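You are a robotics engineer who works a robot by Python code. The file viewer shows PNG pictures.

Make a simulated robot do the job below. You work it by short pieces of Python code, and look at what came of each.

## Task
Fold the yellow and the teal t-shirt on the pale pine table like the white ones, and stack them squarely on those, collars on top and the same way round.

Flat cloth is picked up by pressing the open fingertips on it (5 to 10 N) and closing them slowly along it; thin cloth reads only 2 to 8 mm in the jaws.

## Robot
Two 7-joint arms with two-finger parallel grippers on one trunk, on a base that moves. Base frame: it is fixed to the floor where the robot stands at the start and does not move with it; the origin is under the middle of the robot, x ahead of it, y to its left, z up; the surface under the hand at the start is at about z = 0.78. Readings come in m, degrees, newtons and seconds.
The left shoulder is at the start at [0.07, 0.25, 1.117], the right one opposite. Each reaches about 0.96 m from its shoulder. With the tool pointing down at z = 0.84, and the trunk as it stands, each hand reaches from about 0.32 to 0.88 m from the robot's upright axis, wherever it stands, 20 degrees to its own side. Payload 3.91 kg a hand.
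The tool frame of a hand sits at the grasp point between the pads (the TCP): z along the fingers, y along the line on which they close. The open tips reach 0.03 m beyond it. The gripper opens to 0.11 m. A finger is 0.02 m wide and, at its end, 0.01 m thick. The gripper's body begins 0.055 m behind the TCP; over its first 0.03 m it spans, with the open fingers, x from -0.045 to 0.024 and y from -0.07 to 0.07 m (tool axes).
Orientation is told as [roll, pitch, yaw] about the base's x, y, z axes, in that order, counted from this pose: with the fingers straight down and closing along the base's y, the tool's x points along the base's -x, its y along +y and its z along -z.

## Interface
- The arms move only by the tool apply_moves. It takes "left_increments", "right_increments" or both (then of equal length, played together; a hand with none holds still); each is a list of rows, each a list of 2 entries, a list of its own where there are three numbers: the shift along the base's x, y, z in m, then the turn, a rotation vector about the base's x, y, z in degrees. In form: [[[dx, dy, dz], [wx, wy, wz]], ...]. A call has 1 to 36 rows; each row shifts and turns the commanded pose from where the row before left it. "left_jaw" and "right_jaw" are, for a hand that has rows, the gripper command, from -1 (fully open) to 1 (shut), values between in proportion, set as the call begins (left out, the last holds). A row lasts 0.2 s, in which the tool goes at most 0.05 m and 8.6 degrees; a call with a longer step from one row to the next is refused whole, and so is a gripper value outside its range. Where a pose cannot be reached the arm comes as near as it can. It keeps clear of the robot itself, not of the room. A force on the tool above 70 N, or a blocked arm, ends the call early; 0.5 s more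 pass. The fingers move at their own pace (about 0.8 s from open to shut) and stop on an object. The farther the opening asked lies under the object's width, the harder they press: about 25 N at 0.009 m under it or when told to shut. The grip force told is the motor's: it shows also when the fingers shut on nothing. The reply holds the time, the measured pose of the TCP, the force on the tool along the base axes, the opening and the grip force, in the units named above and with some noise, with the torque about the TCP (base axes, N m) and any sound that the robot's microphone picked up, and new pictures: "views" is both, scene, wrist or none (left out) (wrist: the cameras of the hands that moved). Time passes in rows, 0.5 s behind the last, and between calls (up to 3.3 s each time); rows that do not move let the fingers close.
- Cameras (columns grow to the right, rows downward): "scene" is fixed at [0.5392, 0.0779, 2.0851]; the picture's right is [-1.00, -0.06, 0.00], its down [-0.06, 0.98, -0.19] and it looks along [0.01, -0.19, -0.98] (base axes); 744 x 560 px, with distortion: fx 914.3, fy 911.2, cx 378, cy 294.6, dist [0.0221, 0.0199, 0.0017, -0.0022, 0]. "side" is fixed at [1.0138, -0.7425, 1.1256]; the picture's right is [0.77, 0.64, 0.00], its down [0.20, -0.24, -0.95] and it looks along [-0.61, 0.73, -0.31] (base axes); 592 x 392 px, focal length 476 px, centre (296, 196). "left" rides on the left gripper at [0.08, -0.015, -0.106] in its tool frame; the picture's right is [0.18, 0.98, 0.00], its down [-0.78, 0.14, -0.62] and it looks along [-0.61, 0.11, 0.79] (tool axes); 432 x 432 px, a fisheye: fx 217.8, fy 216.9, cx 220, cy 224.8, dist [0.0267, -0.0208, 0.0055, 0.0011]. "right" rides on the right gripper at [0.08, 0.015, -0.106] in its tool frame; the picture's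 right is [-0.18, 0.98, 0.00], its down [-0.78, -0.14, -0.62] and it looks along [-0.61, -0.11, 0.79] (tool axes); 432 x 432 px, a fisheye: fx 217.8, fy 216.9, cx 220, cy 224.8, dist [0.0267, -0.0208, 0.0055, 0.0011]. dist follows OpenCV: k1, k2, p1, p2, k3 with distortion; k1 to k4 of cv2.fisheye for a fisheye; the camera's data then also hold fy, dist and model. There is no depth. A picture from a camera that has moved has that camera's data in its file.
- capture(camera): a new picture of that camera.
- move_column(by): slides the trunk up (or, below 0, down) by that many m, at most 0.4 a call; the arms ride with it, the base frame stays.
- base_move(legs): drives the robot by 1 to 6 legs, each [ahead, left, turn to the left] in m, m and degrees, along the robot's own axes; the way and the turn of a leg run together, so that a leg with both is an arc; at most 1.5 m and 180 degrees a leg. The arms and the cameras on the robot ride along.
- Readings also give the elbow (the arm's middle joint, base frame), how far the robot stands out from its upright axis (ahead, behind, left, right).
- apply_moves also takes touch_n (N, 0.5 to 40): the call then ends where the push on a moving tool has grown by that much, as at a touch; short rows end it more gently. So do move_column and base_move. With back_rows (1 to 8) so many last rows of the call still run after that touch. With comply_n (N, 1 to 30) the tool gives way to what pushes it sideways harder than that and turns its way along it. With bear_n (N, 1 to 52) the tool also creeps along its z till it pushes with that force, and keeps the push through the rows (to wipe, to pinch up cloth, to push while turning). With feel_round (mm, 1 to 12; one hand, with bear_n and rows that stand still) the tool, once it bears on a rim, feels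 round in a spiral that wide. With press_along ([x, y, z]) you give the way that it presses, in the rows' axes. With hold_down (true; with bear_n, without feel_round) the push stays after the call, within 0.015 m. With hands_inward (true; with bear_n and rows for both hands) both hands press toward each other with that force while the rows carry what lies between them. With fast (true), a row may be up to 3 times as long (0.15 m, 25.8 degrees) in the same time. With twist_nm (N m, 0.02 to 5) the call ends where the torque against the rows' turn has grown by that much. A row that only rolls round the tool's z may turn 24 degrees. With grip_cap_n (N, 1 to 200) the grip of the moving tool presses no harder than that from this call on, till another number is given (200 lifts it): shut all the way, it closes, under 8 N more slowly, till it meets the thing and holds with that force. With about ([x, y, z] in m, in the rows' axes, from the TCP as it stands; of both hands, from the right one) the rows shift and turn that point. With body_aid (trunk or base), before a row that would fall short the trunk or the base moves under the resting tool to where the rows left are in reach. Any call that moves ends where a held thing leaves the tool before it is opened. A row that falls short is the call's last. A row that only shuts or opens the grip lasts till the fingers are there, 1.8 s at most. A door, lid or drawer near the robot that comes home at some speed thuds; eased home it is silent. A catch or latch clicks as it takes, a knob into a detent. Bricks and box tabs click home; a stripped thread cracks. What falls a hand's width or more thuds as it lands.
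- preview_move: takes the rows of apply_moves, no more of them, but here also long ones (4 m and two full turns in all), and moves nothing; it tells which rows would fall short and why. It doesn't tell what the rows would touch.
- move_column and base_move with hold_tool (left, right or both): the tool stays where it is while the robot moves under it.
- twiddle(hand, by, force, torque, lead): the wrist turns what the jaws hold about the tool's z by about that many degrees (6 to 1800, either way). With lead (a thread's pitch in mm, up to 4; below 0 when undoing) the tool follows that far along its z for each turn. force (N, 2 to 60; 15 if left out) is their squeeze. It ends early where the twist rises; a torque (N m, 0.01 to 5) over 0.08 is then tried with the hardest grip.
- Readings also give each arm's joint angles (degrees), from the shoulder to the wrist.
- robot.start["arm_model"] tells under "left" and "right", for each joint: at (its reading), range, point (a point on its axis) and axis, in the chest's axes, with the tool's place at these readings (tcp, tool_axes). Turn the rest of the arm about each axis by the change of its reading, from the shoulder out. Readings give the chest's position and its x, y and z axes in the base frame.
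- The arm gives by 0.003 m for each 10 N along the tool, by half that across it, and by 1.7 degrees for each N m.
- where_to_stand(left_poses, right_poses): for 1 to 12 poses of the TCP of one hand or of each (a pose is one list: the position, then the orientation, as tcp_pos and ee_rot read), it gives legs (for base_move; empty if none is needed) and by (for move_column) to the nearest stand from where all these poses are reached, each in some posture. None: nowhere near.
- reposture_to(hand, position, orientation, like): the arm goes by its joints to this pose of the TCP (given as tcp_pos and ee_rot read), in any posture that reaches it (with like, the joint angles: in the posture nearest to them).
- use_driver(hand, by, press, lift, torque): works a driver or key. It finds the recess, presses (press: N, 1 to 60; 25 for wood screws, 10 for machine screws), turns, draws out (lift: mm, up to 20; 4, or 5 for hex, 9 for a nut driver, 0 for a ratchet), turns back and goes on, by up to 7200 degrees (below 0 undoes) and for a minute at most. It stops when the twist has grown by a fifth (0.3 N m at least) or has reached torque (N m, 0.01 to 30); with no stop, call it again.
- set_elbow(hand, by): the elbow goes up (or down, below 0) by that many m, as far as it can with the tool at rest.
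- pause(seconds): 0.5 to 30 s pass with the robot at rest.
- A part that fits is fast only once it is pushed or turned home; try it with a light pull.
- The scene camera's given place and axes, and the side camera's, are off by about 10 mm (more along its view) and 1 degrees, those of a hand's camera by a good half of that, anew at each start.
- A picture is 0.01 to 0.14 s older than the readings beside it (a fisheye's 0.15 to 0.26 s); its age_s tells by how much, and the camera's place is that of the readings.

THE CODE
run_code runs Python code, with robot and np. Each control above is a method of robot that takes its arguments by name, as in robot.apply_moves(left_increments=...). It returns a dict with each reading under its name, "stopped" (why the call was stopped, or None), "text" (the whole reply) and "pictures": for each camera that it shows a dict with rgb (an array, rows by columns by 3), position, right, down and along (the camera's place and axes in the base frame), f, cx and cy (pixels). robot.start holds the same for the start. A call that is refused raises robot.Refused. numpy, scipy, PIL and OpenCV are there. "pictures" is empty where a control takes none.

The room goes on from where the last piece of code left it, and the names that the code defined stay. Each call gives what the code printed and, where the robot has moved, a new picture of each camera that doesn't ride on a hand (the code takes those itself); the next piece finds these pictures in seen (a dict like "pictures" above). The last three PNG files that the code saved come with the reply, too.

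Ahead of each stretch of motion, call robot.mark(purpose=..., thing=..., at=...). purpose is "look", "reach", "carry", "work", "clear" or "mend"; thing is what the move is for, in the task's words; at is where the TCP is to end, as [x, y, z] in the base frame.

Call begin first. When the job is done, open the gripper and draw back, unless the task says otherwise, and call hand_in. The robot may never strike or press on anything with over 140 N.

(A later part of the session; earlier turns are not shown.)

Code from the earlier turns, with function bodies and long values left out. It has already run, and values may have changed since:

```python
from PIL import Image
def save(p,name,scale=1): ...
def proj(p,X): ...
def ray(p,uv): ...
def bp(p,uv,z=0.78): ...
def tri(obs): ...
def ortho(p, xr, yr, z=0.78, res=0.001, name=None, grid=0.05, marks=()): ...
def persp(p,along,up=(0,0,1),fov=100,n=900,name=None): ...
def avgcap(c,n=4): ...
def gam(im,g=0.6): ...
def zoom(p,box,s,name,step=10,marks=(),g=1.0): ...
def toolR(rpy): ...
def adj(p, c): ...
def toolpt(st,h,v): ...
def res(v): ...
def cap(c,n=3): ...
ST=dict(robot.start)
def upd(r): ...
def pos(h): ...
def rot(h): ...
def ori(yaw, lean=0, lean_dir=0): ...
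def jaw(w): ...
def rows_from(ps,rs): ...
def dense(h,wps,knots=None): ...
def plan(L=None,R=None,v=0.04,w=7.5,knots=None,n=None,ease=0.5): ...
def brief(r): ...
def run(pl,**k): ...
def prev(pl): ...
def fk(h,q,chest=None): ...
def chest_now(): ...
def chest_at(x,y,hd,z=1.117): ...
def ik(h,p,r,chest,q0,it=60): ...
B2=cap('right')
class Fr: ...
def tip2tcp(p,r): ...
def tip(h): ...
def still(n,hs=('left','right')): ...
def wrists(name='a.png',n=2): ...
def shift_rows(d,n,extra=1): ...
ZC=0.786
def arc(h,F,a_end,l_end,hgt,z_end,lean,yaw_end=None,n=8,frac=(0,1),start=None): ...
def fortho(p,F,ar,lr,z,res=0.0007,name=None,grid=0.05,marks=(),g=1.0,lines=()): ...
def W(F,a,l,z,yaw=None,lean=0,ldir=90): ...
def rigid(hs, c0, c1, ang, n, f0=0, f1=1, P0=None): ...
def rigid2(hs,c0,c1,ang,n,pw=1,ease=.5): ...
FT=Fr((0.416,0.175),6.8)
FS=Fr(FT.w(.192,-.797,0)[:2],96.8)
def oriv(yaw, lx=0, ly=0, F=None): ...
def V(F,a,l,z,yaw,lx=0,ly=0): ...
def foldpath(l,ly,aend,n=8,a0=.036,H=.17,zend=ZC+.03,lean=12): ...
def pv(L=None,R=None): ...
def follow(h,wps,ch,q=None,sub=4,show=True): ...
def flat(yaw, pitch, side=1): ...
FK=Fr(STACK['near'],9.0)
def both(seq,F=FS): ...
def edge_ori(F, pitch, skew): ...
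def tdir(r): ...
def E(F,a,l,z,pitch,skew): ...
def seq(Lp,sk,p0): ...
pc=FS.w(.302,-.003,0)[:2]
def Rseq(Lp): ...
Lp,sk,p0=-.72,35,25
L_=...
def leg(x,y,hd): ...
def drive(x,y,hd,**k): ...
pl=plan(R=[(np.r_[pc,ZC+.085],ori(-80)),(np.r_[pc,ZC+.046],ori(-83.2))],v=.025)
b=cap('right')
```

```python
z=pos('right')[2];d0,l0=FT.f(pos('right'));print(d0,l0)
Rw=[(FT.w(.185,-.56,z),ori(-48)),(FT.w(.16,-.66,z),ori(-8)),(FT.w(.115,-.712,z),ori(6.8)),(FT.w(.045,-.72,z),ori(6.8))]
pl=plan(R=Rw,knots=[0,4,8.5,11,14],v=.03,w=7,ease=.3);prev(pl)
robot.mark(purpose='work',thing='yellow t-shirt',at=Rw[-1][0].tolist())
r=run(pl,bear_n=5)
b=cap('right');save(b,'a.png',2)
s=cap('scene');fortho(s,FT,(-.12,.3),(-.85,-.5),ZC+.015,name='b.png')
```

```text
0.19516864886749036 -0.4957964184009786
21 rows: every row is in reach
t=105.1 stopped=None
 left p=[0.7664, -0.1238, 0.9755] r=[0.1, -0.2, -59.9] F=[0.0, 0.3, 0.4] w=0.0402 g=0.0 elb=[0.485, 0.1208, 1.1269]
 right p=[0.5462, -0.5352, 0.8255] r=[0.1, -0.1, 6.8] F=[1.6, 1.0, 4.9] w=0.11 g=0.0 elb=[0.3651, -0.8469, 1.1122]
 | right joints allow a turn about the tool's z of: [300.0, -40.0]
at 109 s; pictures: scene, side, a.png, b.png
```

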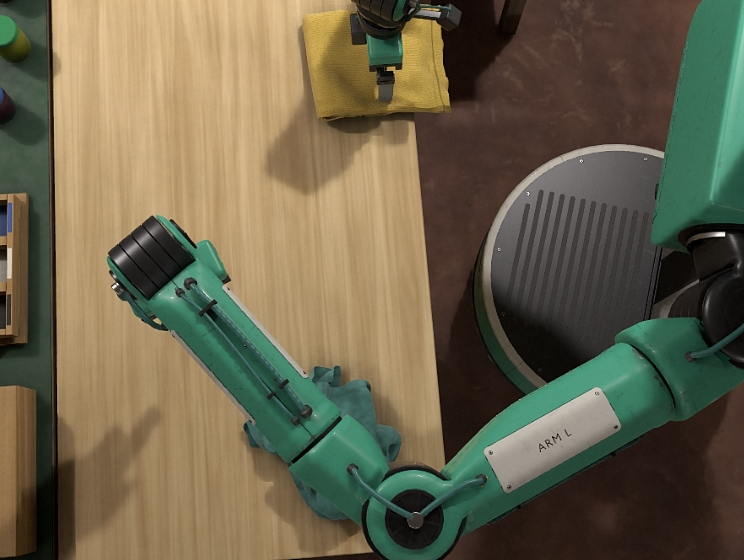

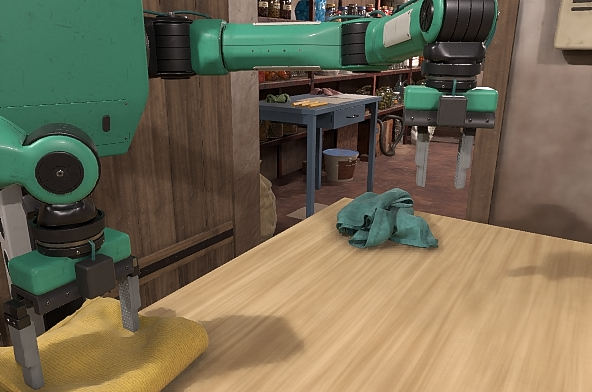

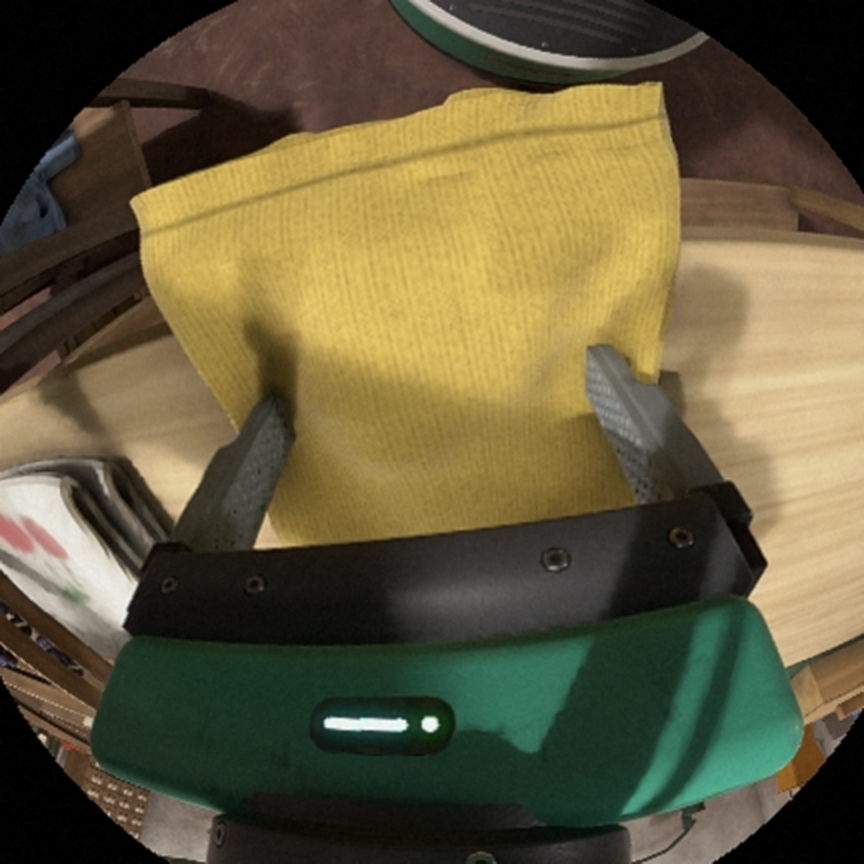

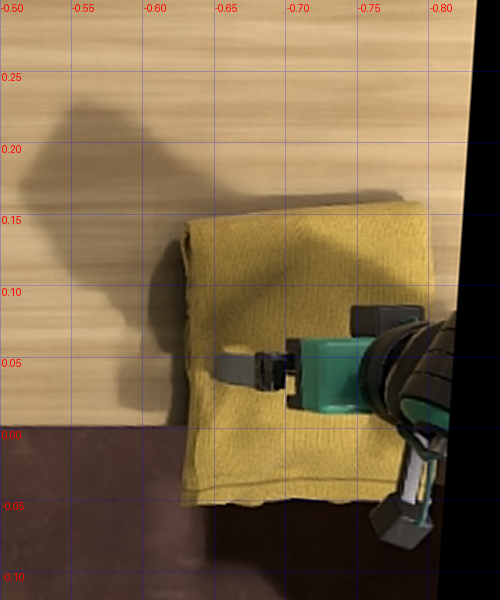

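```python
Lp,sk,p0=-.716,35,22
Lw=[E(FT,.27,Lp+.33,.96,88,sk*.3),E(FT,.12,Lp+.17,.94,75,sk*.8),E(FT,-.03,Lp+.085,.90,50,sk),E(FT,-.10,Lp+.065,.835,p0+6,sk),E(FT,-.095,Lp+.06,.81,p0,sk)]
Rw=[(FT.w(.04,-.725,.90),ori(6.8)),(np.array([.44,-.63,1.0]),ori(0)),(np.array([.36,-.72,1.02]),ori(-5)),(np.array([.36,-.72,1.02]),ori(-5)),(np.array([.36,-.72,1.02]),ori(-5))]
pl=plan(L=Lw,R=Rw,knots=[0,3.5,8,12.5,16,17.5],v=.047,w=8.3,ease=.3);prev(pl)
r=pv(Lw+[E(FT,-.008,Lp,.793,p0,sk),E(FT,.04,Lp,.88,55,sk),E(FT,.12,Lp,.98,90,sk)],Rw+[Rw[-1]]*3)
```

```text
24 rows: left hand would fall short: row 22, 23 (row 22: the arm would meet the robot's body; short by 0.012 m and 3.0 degrees; another posture of the arm reaches the last pose; with body_aid the robot looks for a place from which the rows are in reach)
8 rows: left hand would fall short: row 4 (row 4: the arm would meet the robot's body; short by 0.004 m and 1.0 degrees; the last pose is in reach with the trunk moved by -0.05 m; with body_aid the robot looks for a place from which the rows are in reach)
at 113 s; pictures: scene, side
```

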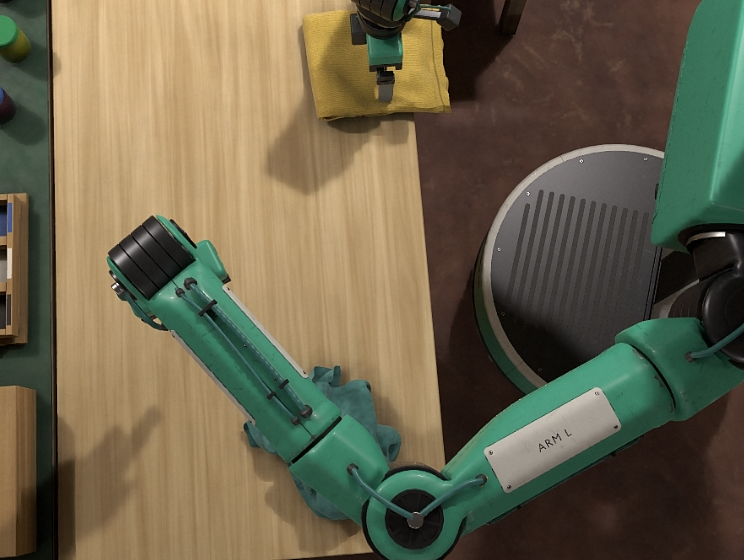

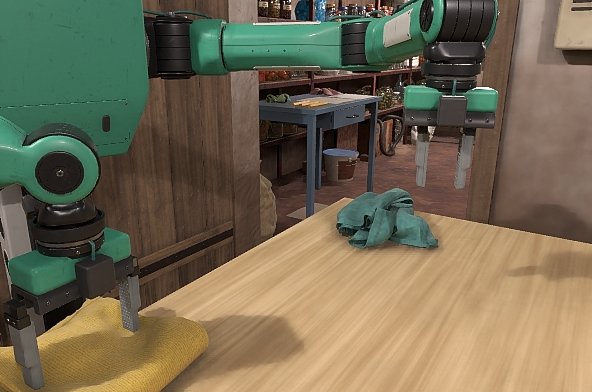

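```python
Lw=[E(FT,.27,Lp+.33,.96,88,sk*.3),E(FT,.13,Lp+.17,.95,75,sk*.8),E(FT,.0,Lp+.07,.92,50,sk),E(FT,-.058,Lp+.04,.85,p0+8,sk),E(FT,-.064,Lp+.04,.80,p0,sk)]
pl=plan(L=Lw,R=Rw,knots=[0,3.5,8,12.5,16,18],v=.047,w=8.3,ease=.3);r=prev(pl)
if 'every row' in r['text']:
    robot.mark(purpose='reach',thing='yellow t-shirt',at=Lw[-1][0].tolist())
    r=run(pl,left_jaw=-1)
    a,b=wrists()
```

```text
24 rows: every row is in reach
t=123.2 stopped=None
 left p=[0.4076, -0.4897, 0.8092] r=[71.6, -12.4, -116.2] F=[-0.6, 0.6, -0.2] w=0.11 g=0.1 elb=[0.5151, -0.159, 0.9689]
 right p=[0.3585, -0.719, 1.0178] r=[-0.2, 0.3, -4.7] F=[0.2, 0.6, 0.7] w=0.11 g=0.0 elb=[0.105, -0.9841, 1.16]
 | left joints allow a turn about the tool's z of: [240.0, -220.0] / right joints allow a turn about the tool's z of: [300.0, -40.0]
at 123 s; pictures: scene, side, a.png
```

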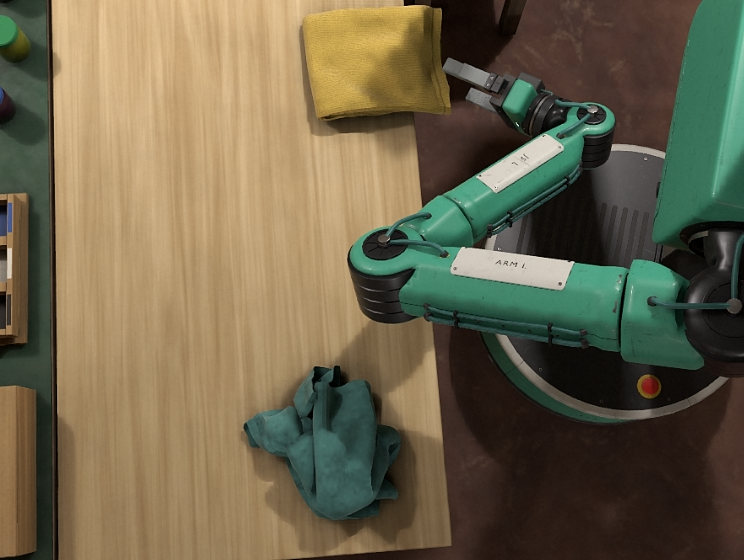

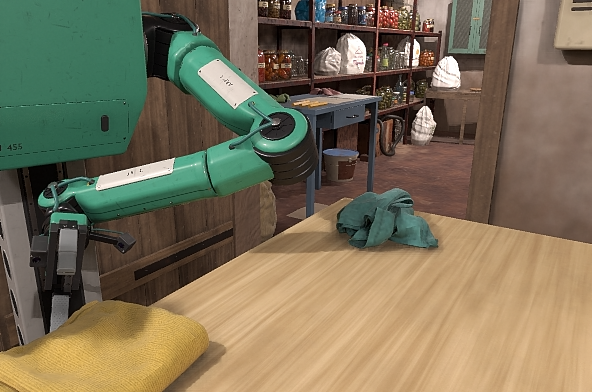

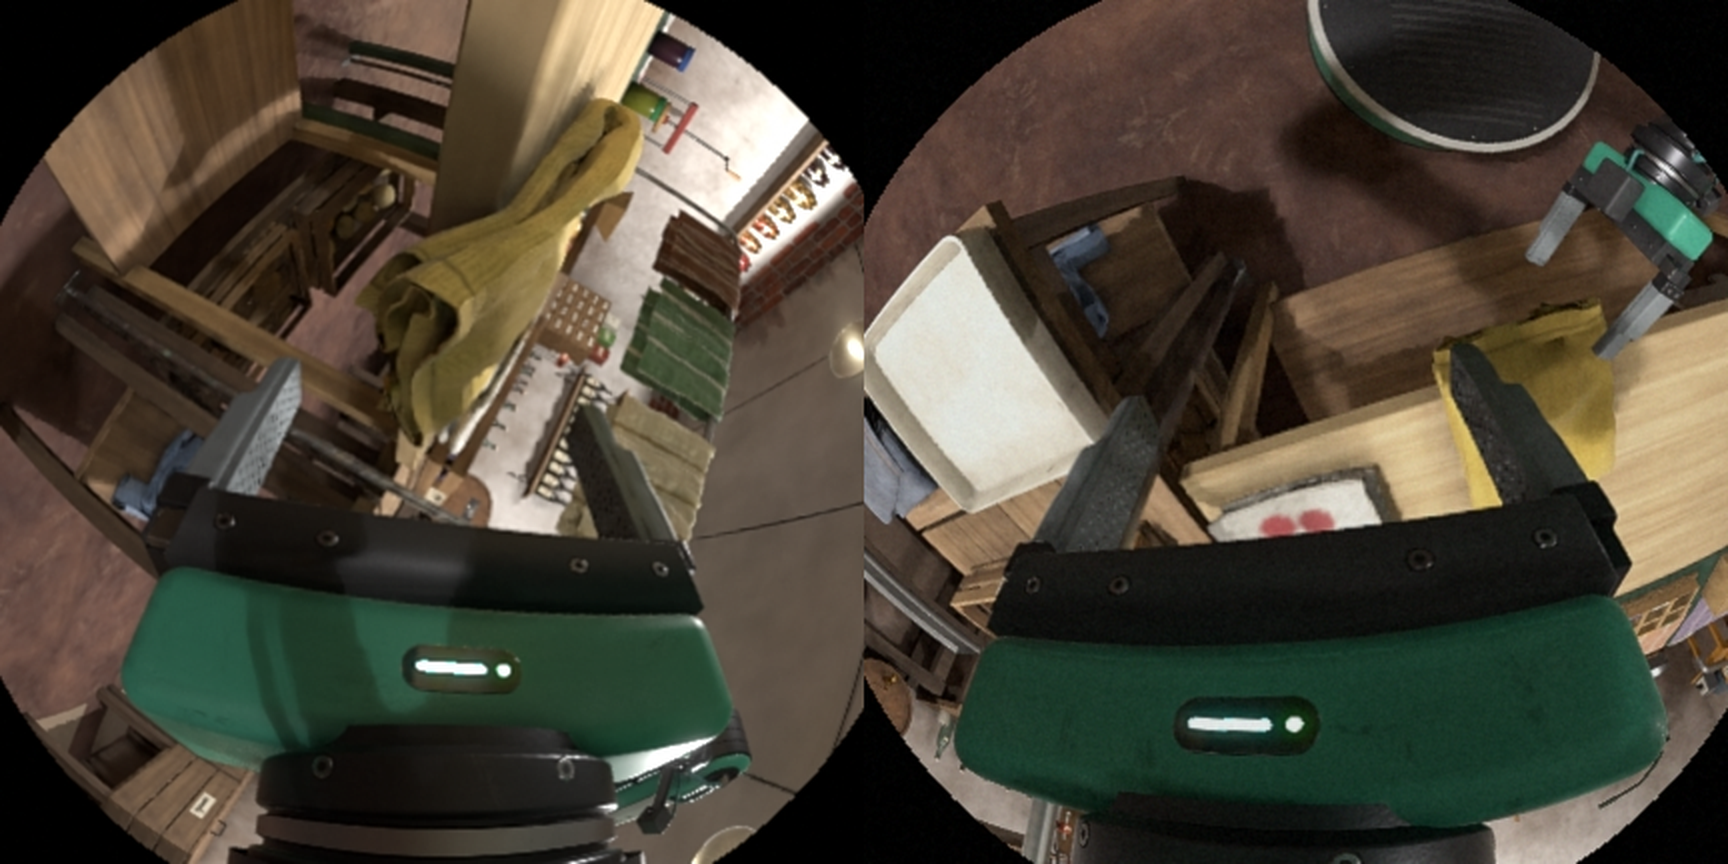

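```python
def bpl(p,uv,n,d0):
    d=ray(p,uv);n=np.array(n);t=(d0-n@p['position'])/(n@d);return p['position']+t*d
nn=np.r_[FT.ax,0];o=np.r_[FT.o,0]@nn
for uv in [(179,150),(188,168),(197,205),(208,222),(192,128)]:
    X=bpl(a,uv,nn,o-.052);print(uv,FT.f(X).round(3),X[2].round(3))
for uv in [(215,116),(227,20)]:
    X=bpl(a,uv,nn,o);print('table edge',uv,FT.f(X).round(3),X[2].round(3))
print('lower tip',FT.f(toolpt(ST,'left',(0,-.055,.03))),toolpt(ST,'left',(0,-.055,.03))[2],'upper',FT.f(toolpt(ST,'left',(0,.055,.03))),toolpt(ST,'left',(0,.055,.03))[2])
edge=[proj(a,FT.w(0,l,z)) for l in np.arange(-.9,-.5,.03) for z in (.781,)]
zoom(a,(120,0,340,260),4,'a.png',20,marks=edge,g=.7)
s=cap('scene');fortho(s,FT,(-.2,.3),(-.85,-.5),ZC+.015,name='b.png')
```

```text
(179, 150) [-0.052 -0.66 ] 0.754
(188, 168) [-0.052 -0.68 ] 0.763
(197, 205) [-0.052 -0.747] 0.775
(208, 222) [-0.052 -0.782] 0.792
(192, 128) [-0.052 -0.629] 0.765
table edge (215, 116) [-0.    -0.664] 0.758
table edge (227, 20) [-0.    -0.574] 0.753
lower tip [-0.08494116 -0.67618218] 0.7489806807897059 upper [-0.0436142  -0.67629543] 0.8509221793661474
at 123 s; pictures: a.png, b.png
```

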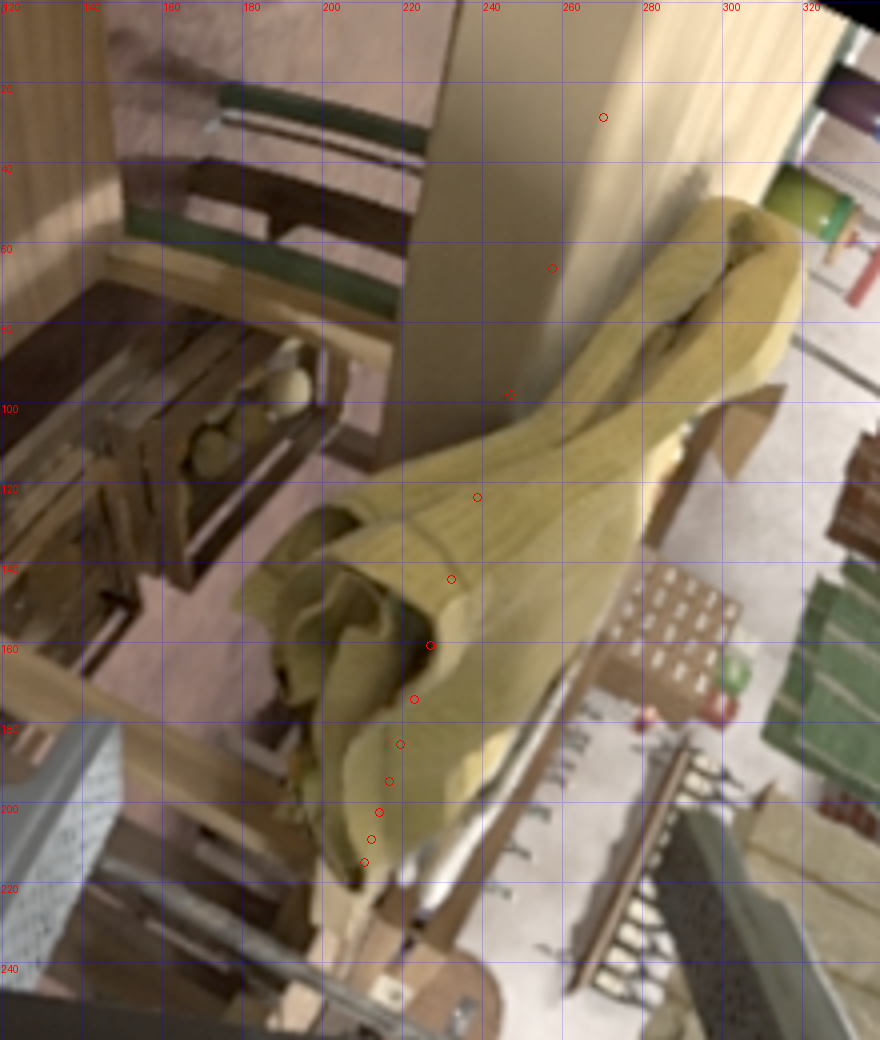

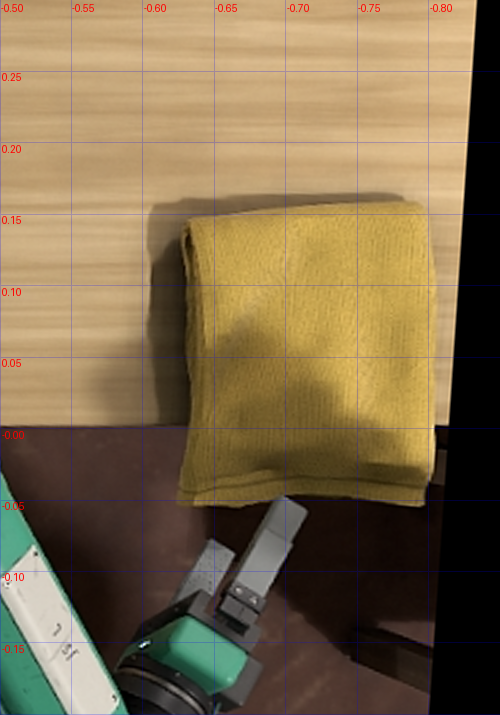

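```python
Lw=[E(FT,-.055,Lp+.033,.783,p0,sk),E(FT,-.009,Lp,.782,p0,sk)]
pl=plan(L=Lw,v=.02,ease=.6);prev(pl)
robot.mark(purpose='reach',thing='yellow t-shirt',at=Lw[-1][0].tolist())
r=run(pl)
a1=cap('left')
robot.mark(purpose='work',thing='yellow t-shirt',at=(pos('left')+[0,0,.01]).tolist())
r=run({'left_increments':shift_rows([0,0,.010],3,4)},left_jaw=1,grip_cap_n=25)
a=cap('left');b=cap('right')
Image.fromarray(np.hstack([a1['rgb'],a['rgb']])).resize((1728,864),Image.LANCZOS).save('a.png')
zoom(b,(270,60,432,260),5,'b.png',0)
```

```text
5 rows: every row is in reach
t=124.6 stopped=None
 left p=[0.4681, -0.5228, 0.7911] r=[71.7, -12.4, -116.1] F=[-0.2, 0.1, -0.7] w=0.11 g=0.0 elb=[0.5208, -0.1571, 0.9838]
 right p=[0.3589, -0.719, 1.0177] r=[-0.2, 0.3, -4.7] F=[0.1, 0.3, 0.3] w=0.11 g=0.0 elb=[0.106, -0.9839, 1.1601]
 | left joints allow a turn about the tool's z of: [240.0, -220.0]
t=126.6 stopped=None
 left p=[0.4672, -0.5225, 0.8013] r=[71.9, -12.3, -116.1] F=[0.1, 0.6, 1.6] w=0.0047 g=25.2 elb=[0.523, -0.1562, 0.9878]
 right p=[0.3588, -0.7191, 1.0178] r=[-0.2, 0.3, -4.7] F=[0.2, 0.3, 0.3] w=0.11 g=0.1 elb=[0.105, -0.984, 1.16]
 | left joints allow a turn about the tool's z of: [110.0, -220.0]
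at 127 s; pictures: scene, side, a.png, b.png
```

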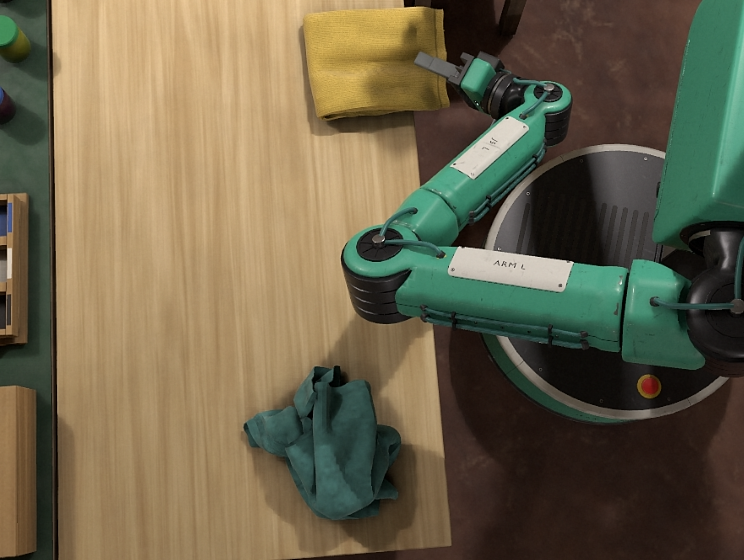

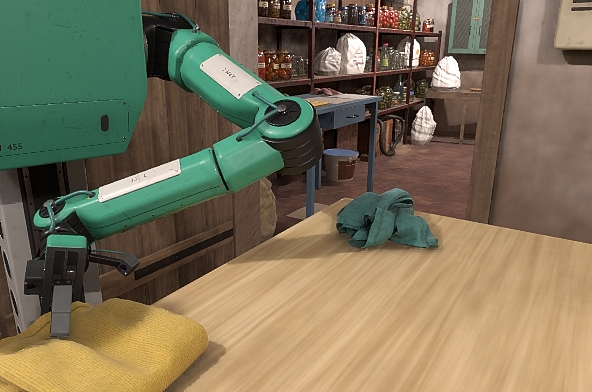

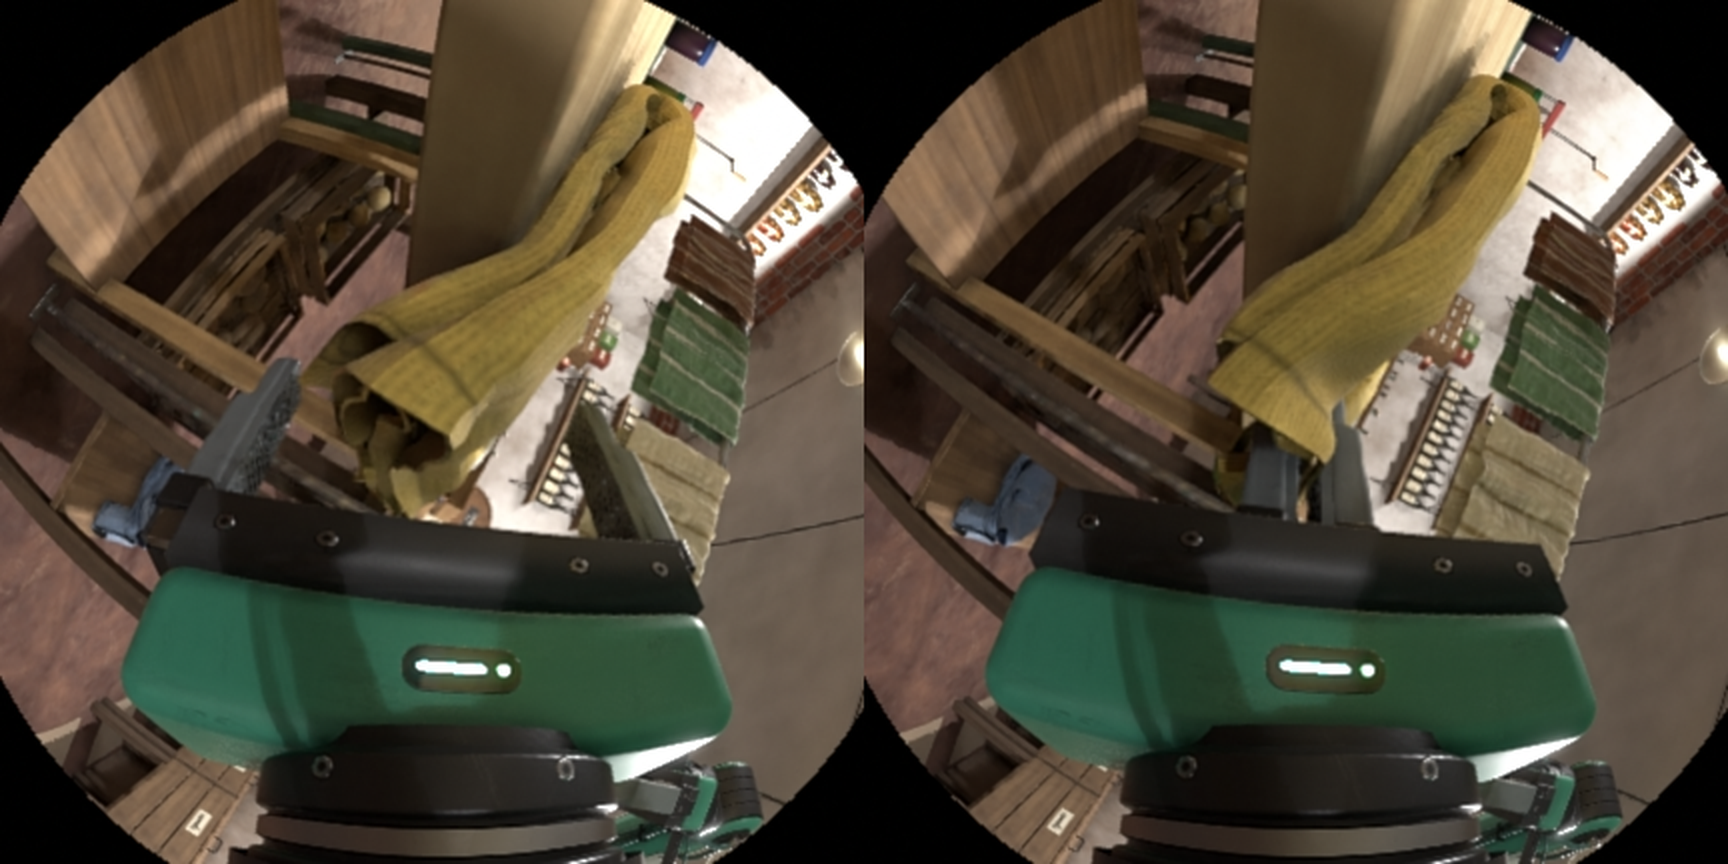

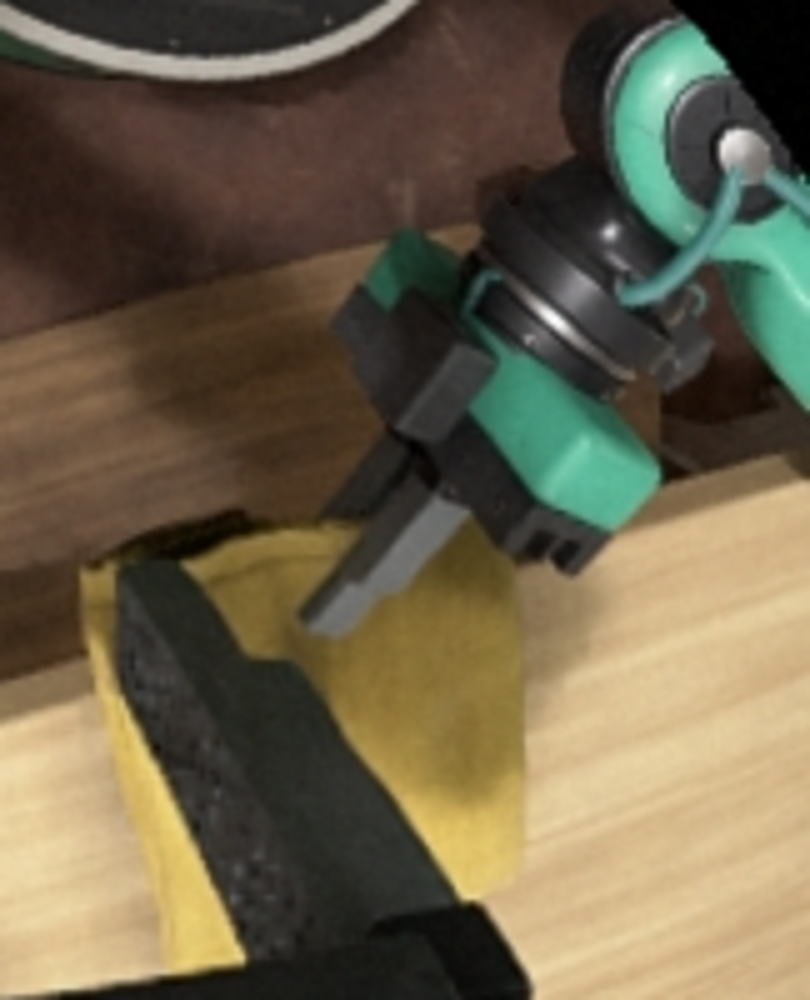

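```python
Lw=[E(FT,.005,Lp,.835,38,sk),E(FT,.05,Lp,.90,62,sk),E(FT,.10,Lp,.96,82,sk),E(FT,.11,Lp-.02,1.015,90,sk)]
pl=plan(L=Lw,v=.03,w=7,ease=.6);prev(pl)
robot.mark(purpose='carry',thing='yellow t-shirt',at=Lw[-1][0].tolist())
r=run(pl)
a,b=wrists()
```

```text
14 rows: every row is in reach
t=129.9 stopped=None
 left p=[0.6105, -0.5258, 1.0394] r=[-0.2, -35.3, -83.1] F=[-0.2, 0.8, -0.6] w=0.0043 g=25.0 elb=[0.547, -0.0549, 1.1209]
 right p=[0.3587, -0.719, 1.0178] r=[-0.2, 0.3, -4.7] F=[0.4, 0.3, 0.3] w=0.11 g=0.0 elb=[0.105, -0.984, 1.16]
 | left joints allow a turn about the tool's z of: [170.0, -170.0]
at 132 s; pictures: scene, side, a.png
```

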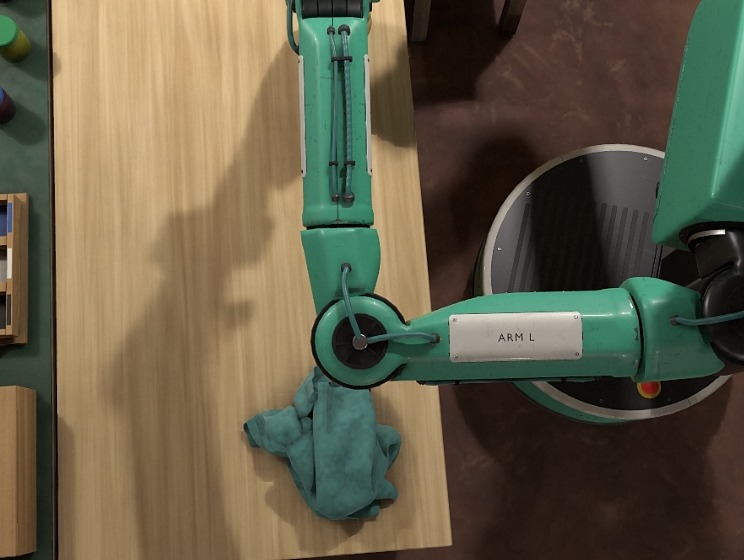

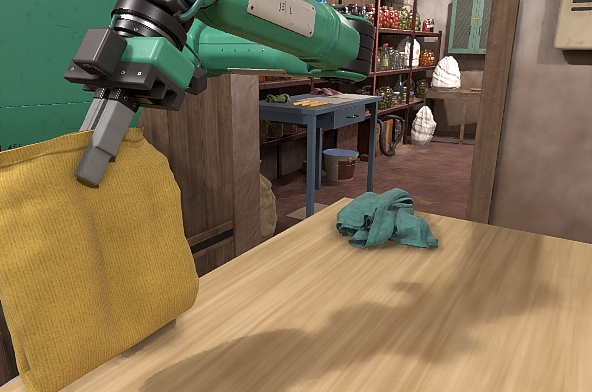

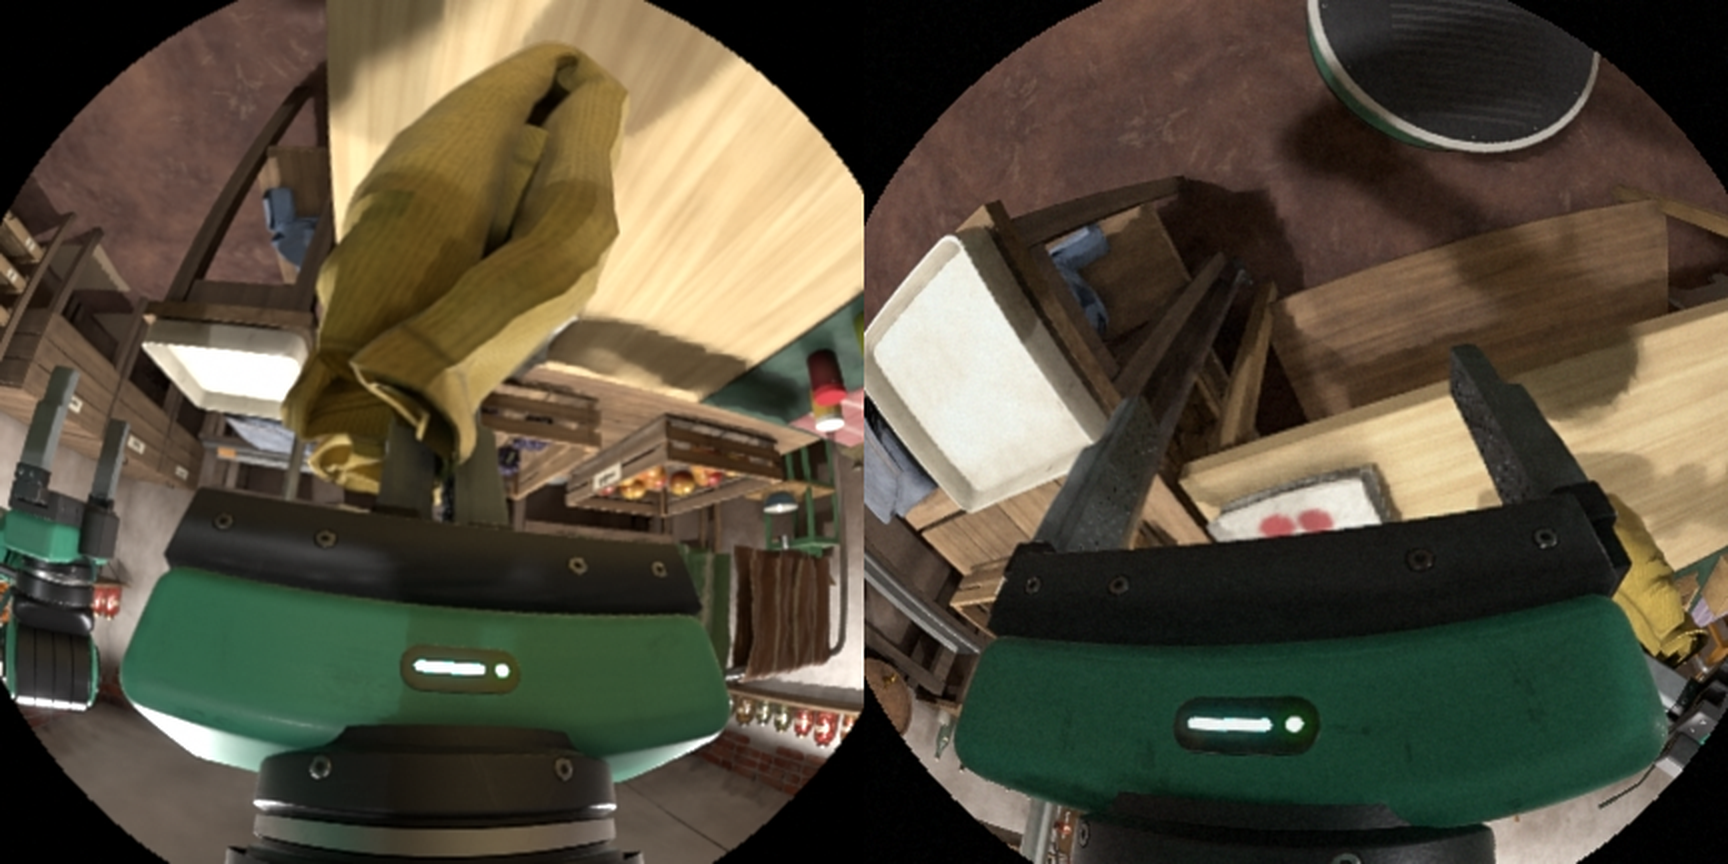

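```python
sd=cap('side');print('tip',FT.f(tip('left')),tip('left')[2])
for uv in [(197,300),(150,337),(60,388),(166,160),(141,127),(0,151),(88,186)]:
    X=bpl(sd,uv,nn,o+.115);print(uv,FT.f(X).round(3),X[2].round(3))
robot.mark(purpose='carry',thing='yellow t-shirt',at=[0.60,-0.76,1.04])
r=drive(.15,-.38,-28)
a,b=wrists()
print(FK.f(tip('left')),tip('left'))
```

```text
tip [ 0.11007983 -0.73623558] 1.01491602146328
(197, 300) [ 0.115 -0.617] 0.835
(150, 337) [ 0.115 -0.689] 0.825
(60, 388) [ 0.115 -0.792] 0.83
(166, 160) [ 0.115 -0.647] 1.011
(141, 127) [ 0.115 -0.675] 1.049
(0, 151) [ 0.115 -0.805] 1.049
(88, 186) [ 0.115 -0.738] 1.006
t=134.7 stopped=None
 left p=[0.6397, -0.7401, 1.0384] r=[-0.3, -35.2, -100.4] F=[-0.1, 0.3, -0.7] w=0.0043 g=24.8 elb=[0.72, -0.271, 1.1212]
 right p=[0.3422, -0.8489, 1.0172] r=[-0.1, 0.4, -22.2] F=[0.5, 0.4, 0.6] w=0.11 g=0.1 elb=[0.0198, -1.0238, 1.16]
[0.1509, -0.3799, -27.6] [0.1526, -0.3833, 1.117]
[0.06779735 0.03221044] [ 0.63642383 -0.75708028  1.01388599]
at 137 s; pictures: scene, side, a.png
```

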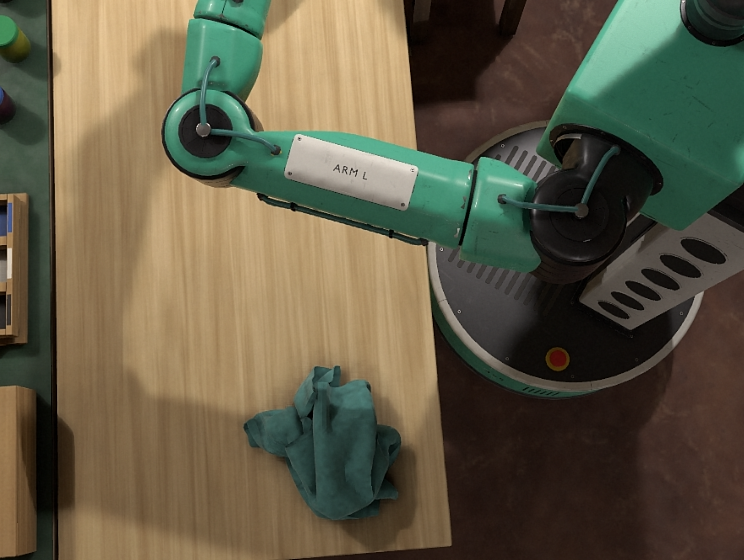

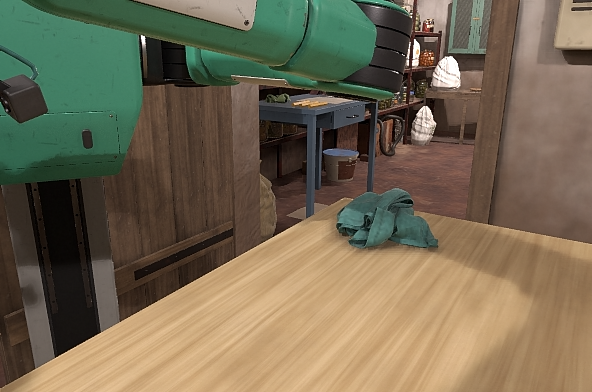

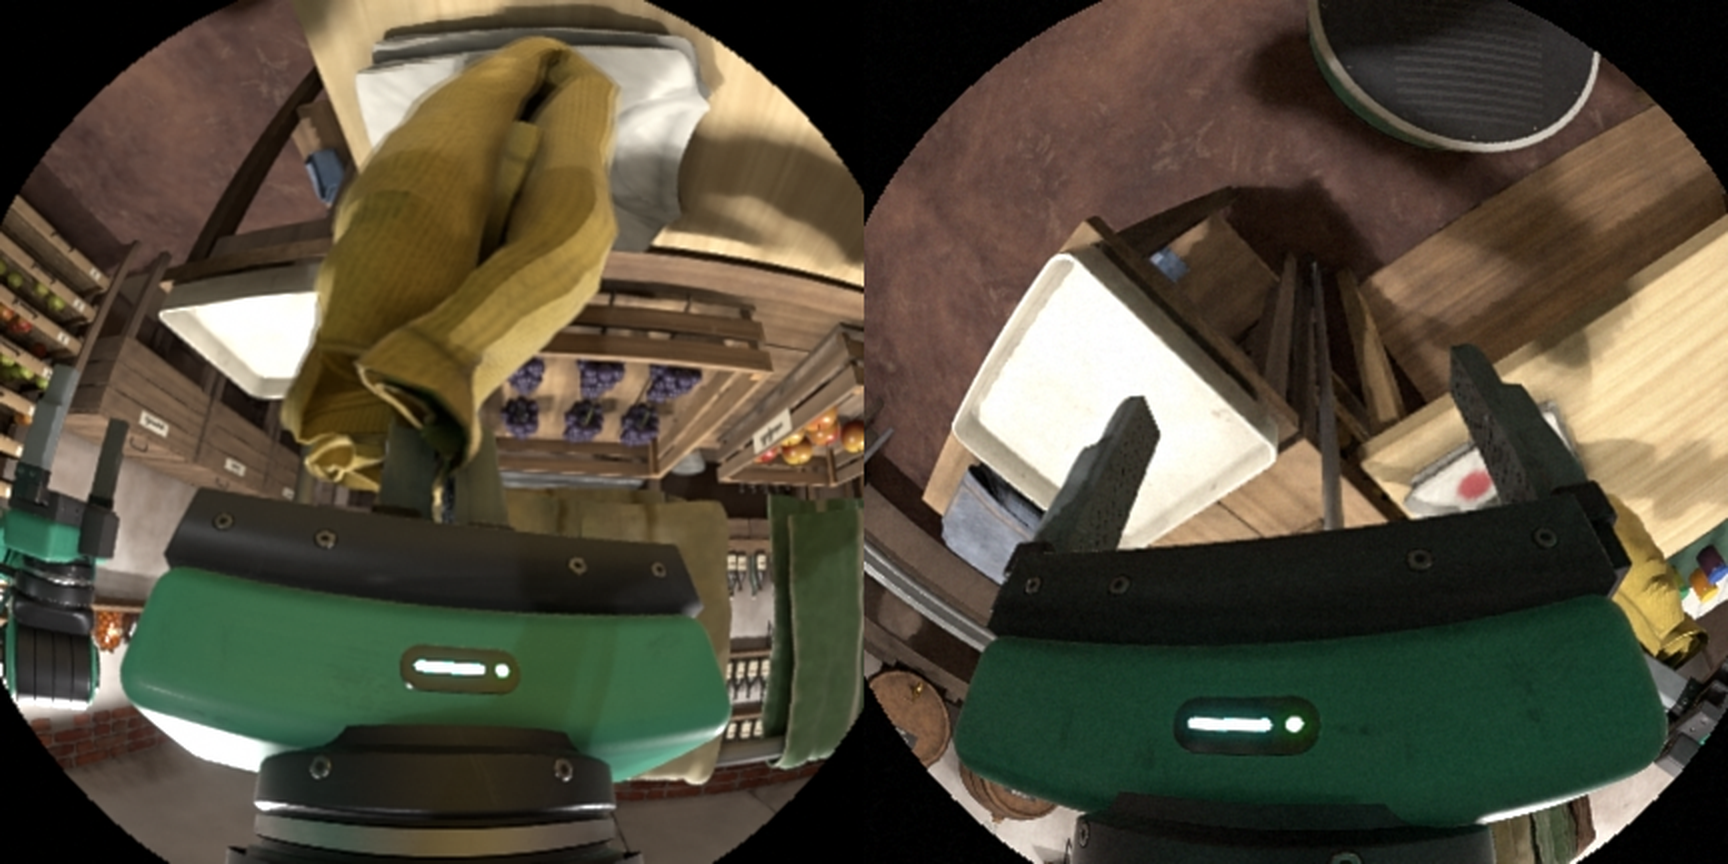

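```python
for n,uv,z in [('near-left top',(178.5,35.5),.815),('collar L',(354.5,53.5),.812),('collar R',(340,106.5),.812),('shoulder L',(346,30),.812),('shoulder R',(323,125),.812),('near-left low',(187,21),.79)]:
    print(n,FK.f(bp(a,uv,z)).round(3))
for z in (.83,.84,.85): print('packet corner',z,FK.f(bp(a,(275,22),z)).round(3))
print('tip',FK.f(tip('left')))
fortho(a,FK,(-.08,.3),(-.16,.16),.815,res=.0004,name='a.png',grid=.02)
fortho(B2,FK,(-.08,.3),(-.16,.16),.817,res=.0004,name='b.png',grid=.02)
```

```text
near-left top [0.004 0.087]
collar L [0.218 0.053]
collar R [ 0.217 -0.044]
shoulder L [0.202 0.085]
shoulder R [ 0.197 -0.089]
near-left low [0.012 0.097]
packet corner 0.83 [0.117 0.095]
packet corner 0.84 [0.117 0.098]
packet corner 0.85 [0.116 0.102]
tip [0.06779735 0.03221044]
at 137 s; pictures: a.png, b.png
```

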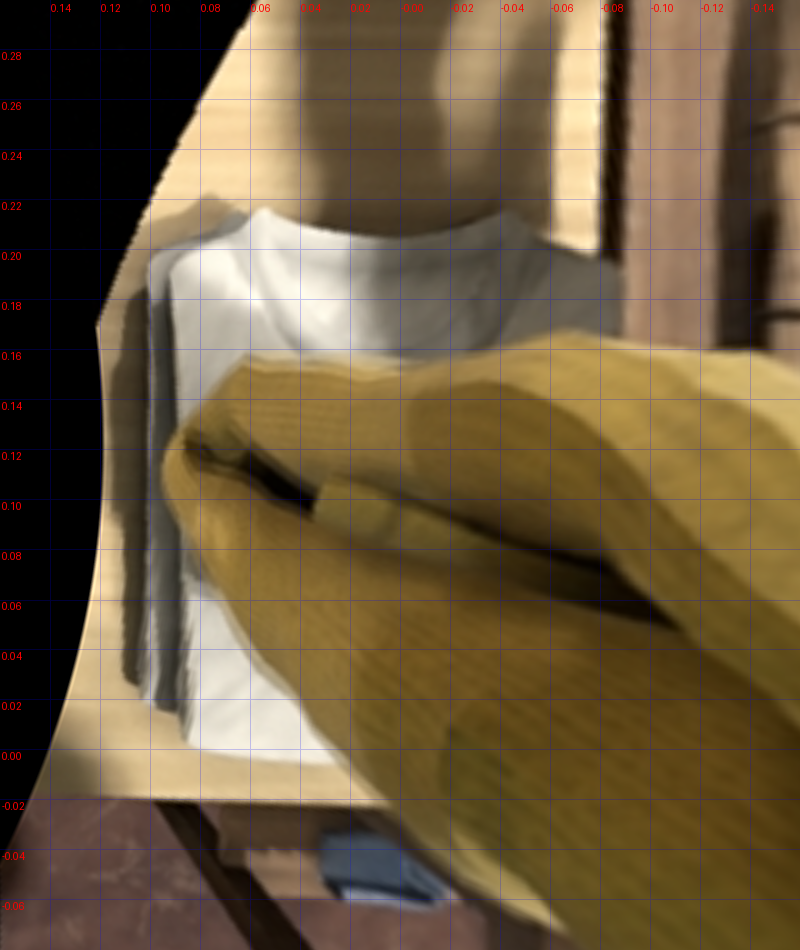

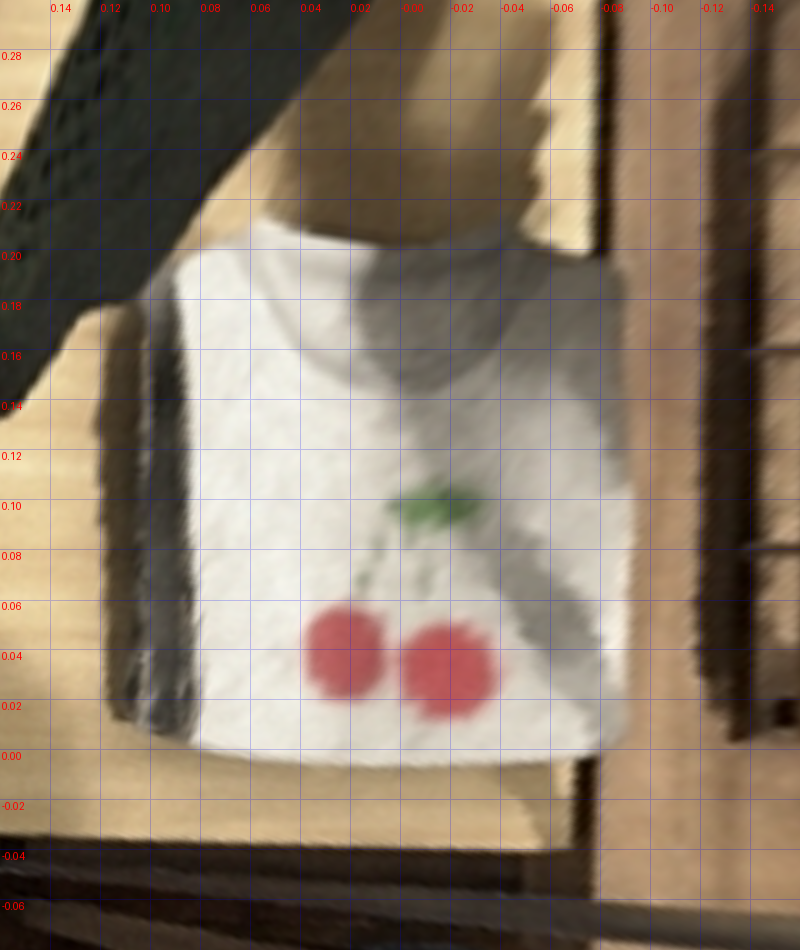

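```python
Lw=[E(FK,.045,.01,1.035,90,sk),E(FK,.01,0,1.03,90,sk)]
Rw=[(np.array([.335,-.835,1.03]),ori(-8,17,180)),(np.array([.33,-.82,1.03]),ori(5,35,185))]
pl=plan(L=Lw,R=Rw,knots=[0,1,2],v=.02,w=6,ease=.8);r=prev(pl)
if 'every row' in r['text']:
    robot.mark(purpose='carry',thing='yellow t-shirt',at=Lw[-1][0].tolist())
    r=run(pl)
    a,b=wrists(n=3)
    zoom(b,(130,110,330,280),6,'b.png',10,g=.8,marks=[proj(b,FK.w(x,l,.817)) for x in(0,.2) for l in(-.087,0,.087)])
```

```text
11 rows: right hand would fall short: row 7, 8, 9 (row 7: joint 4 at its end (1 is at the shoulder); short by 0.004 m and 5.0 degrees; the last pose is in reach with the trunk moved by -0.1 m; with body_aid the robot looks for a place from which the rows are in reach)
at 138 s; pictures: scene, side
```

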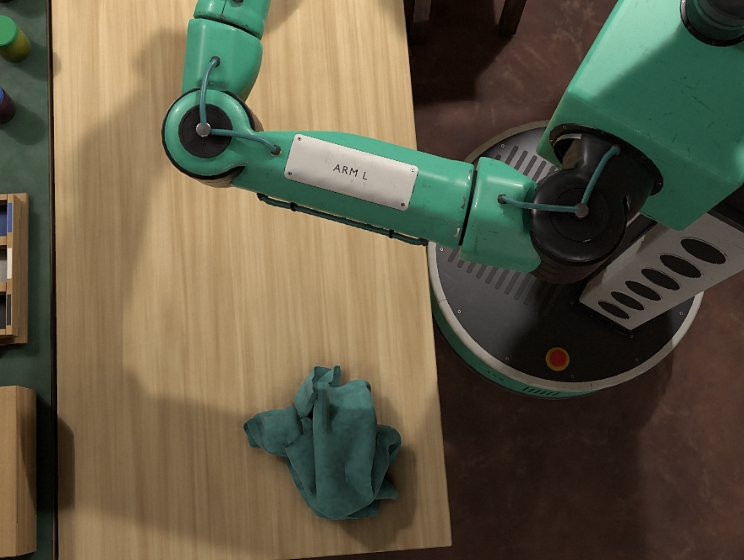

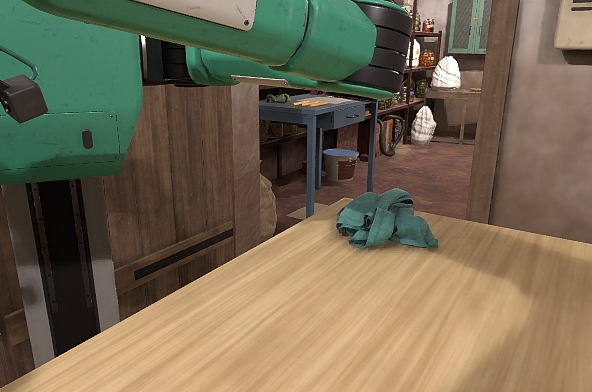

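```python
Rw=[(np.array([.365,-.835,1.025]),ori(-10,15,180)),(np.array([.385,-.82,1.03]),ori(0,30,185))]
pl=plan(L=Lw,R=Rw,knots=[0,1,2],v=.02,w=6,ease=.8);r=prev(pl)
if 'every row' in r['text']:
    robot.mark(purpose='carry',thing='yellow t-shirt',at=Lw[-1][0].tolist())
    r=run(pl)
    a,b=wrists(n=3)
    zoom(b,(130,110,330,280),6,'b.png',10,g=.8,marks=[proj(b,FK.w(x,l,.817)) for x in(0,.2) for l in(-.087,0,.087)])
```

```text
10 rows: every row is in reach
t=139.9 stopped=None
 left p=[0.5814, -0.7804, 1.055] r=[-0.1, -34.9, -81.0] F=[0.0, 0.2, -0.6] w=0.0043 g=25.3 elb=[0.701, -0.3301, 1.1589]
 right p=[0.3845, -0.8196, 1.0299] r=[2.7, -30.0, -0.5] F=[-0.1, 0.3, 0.4] w=0.11 g=0.0 elb=[-0.0261, -1.0141, 1.1389]
 | left joints allow a turn about the tool's z of: [210.0, -160.0] / right joints allow a turn about the tool's z of: [310.0, -20.0]
at 141 s; pictures: scene, side, a.png, b.png
```

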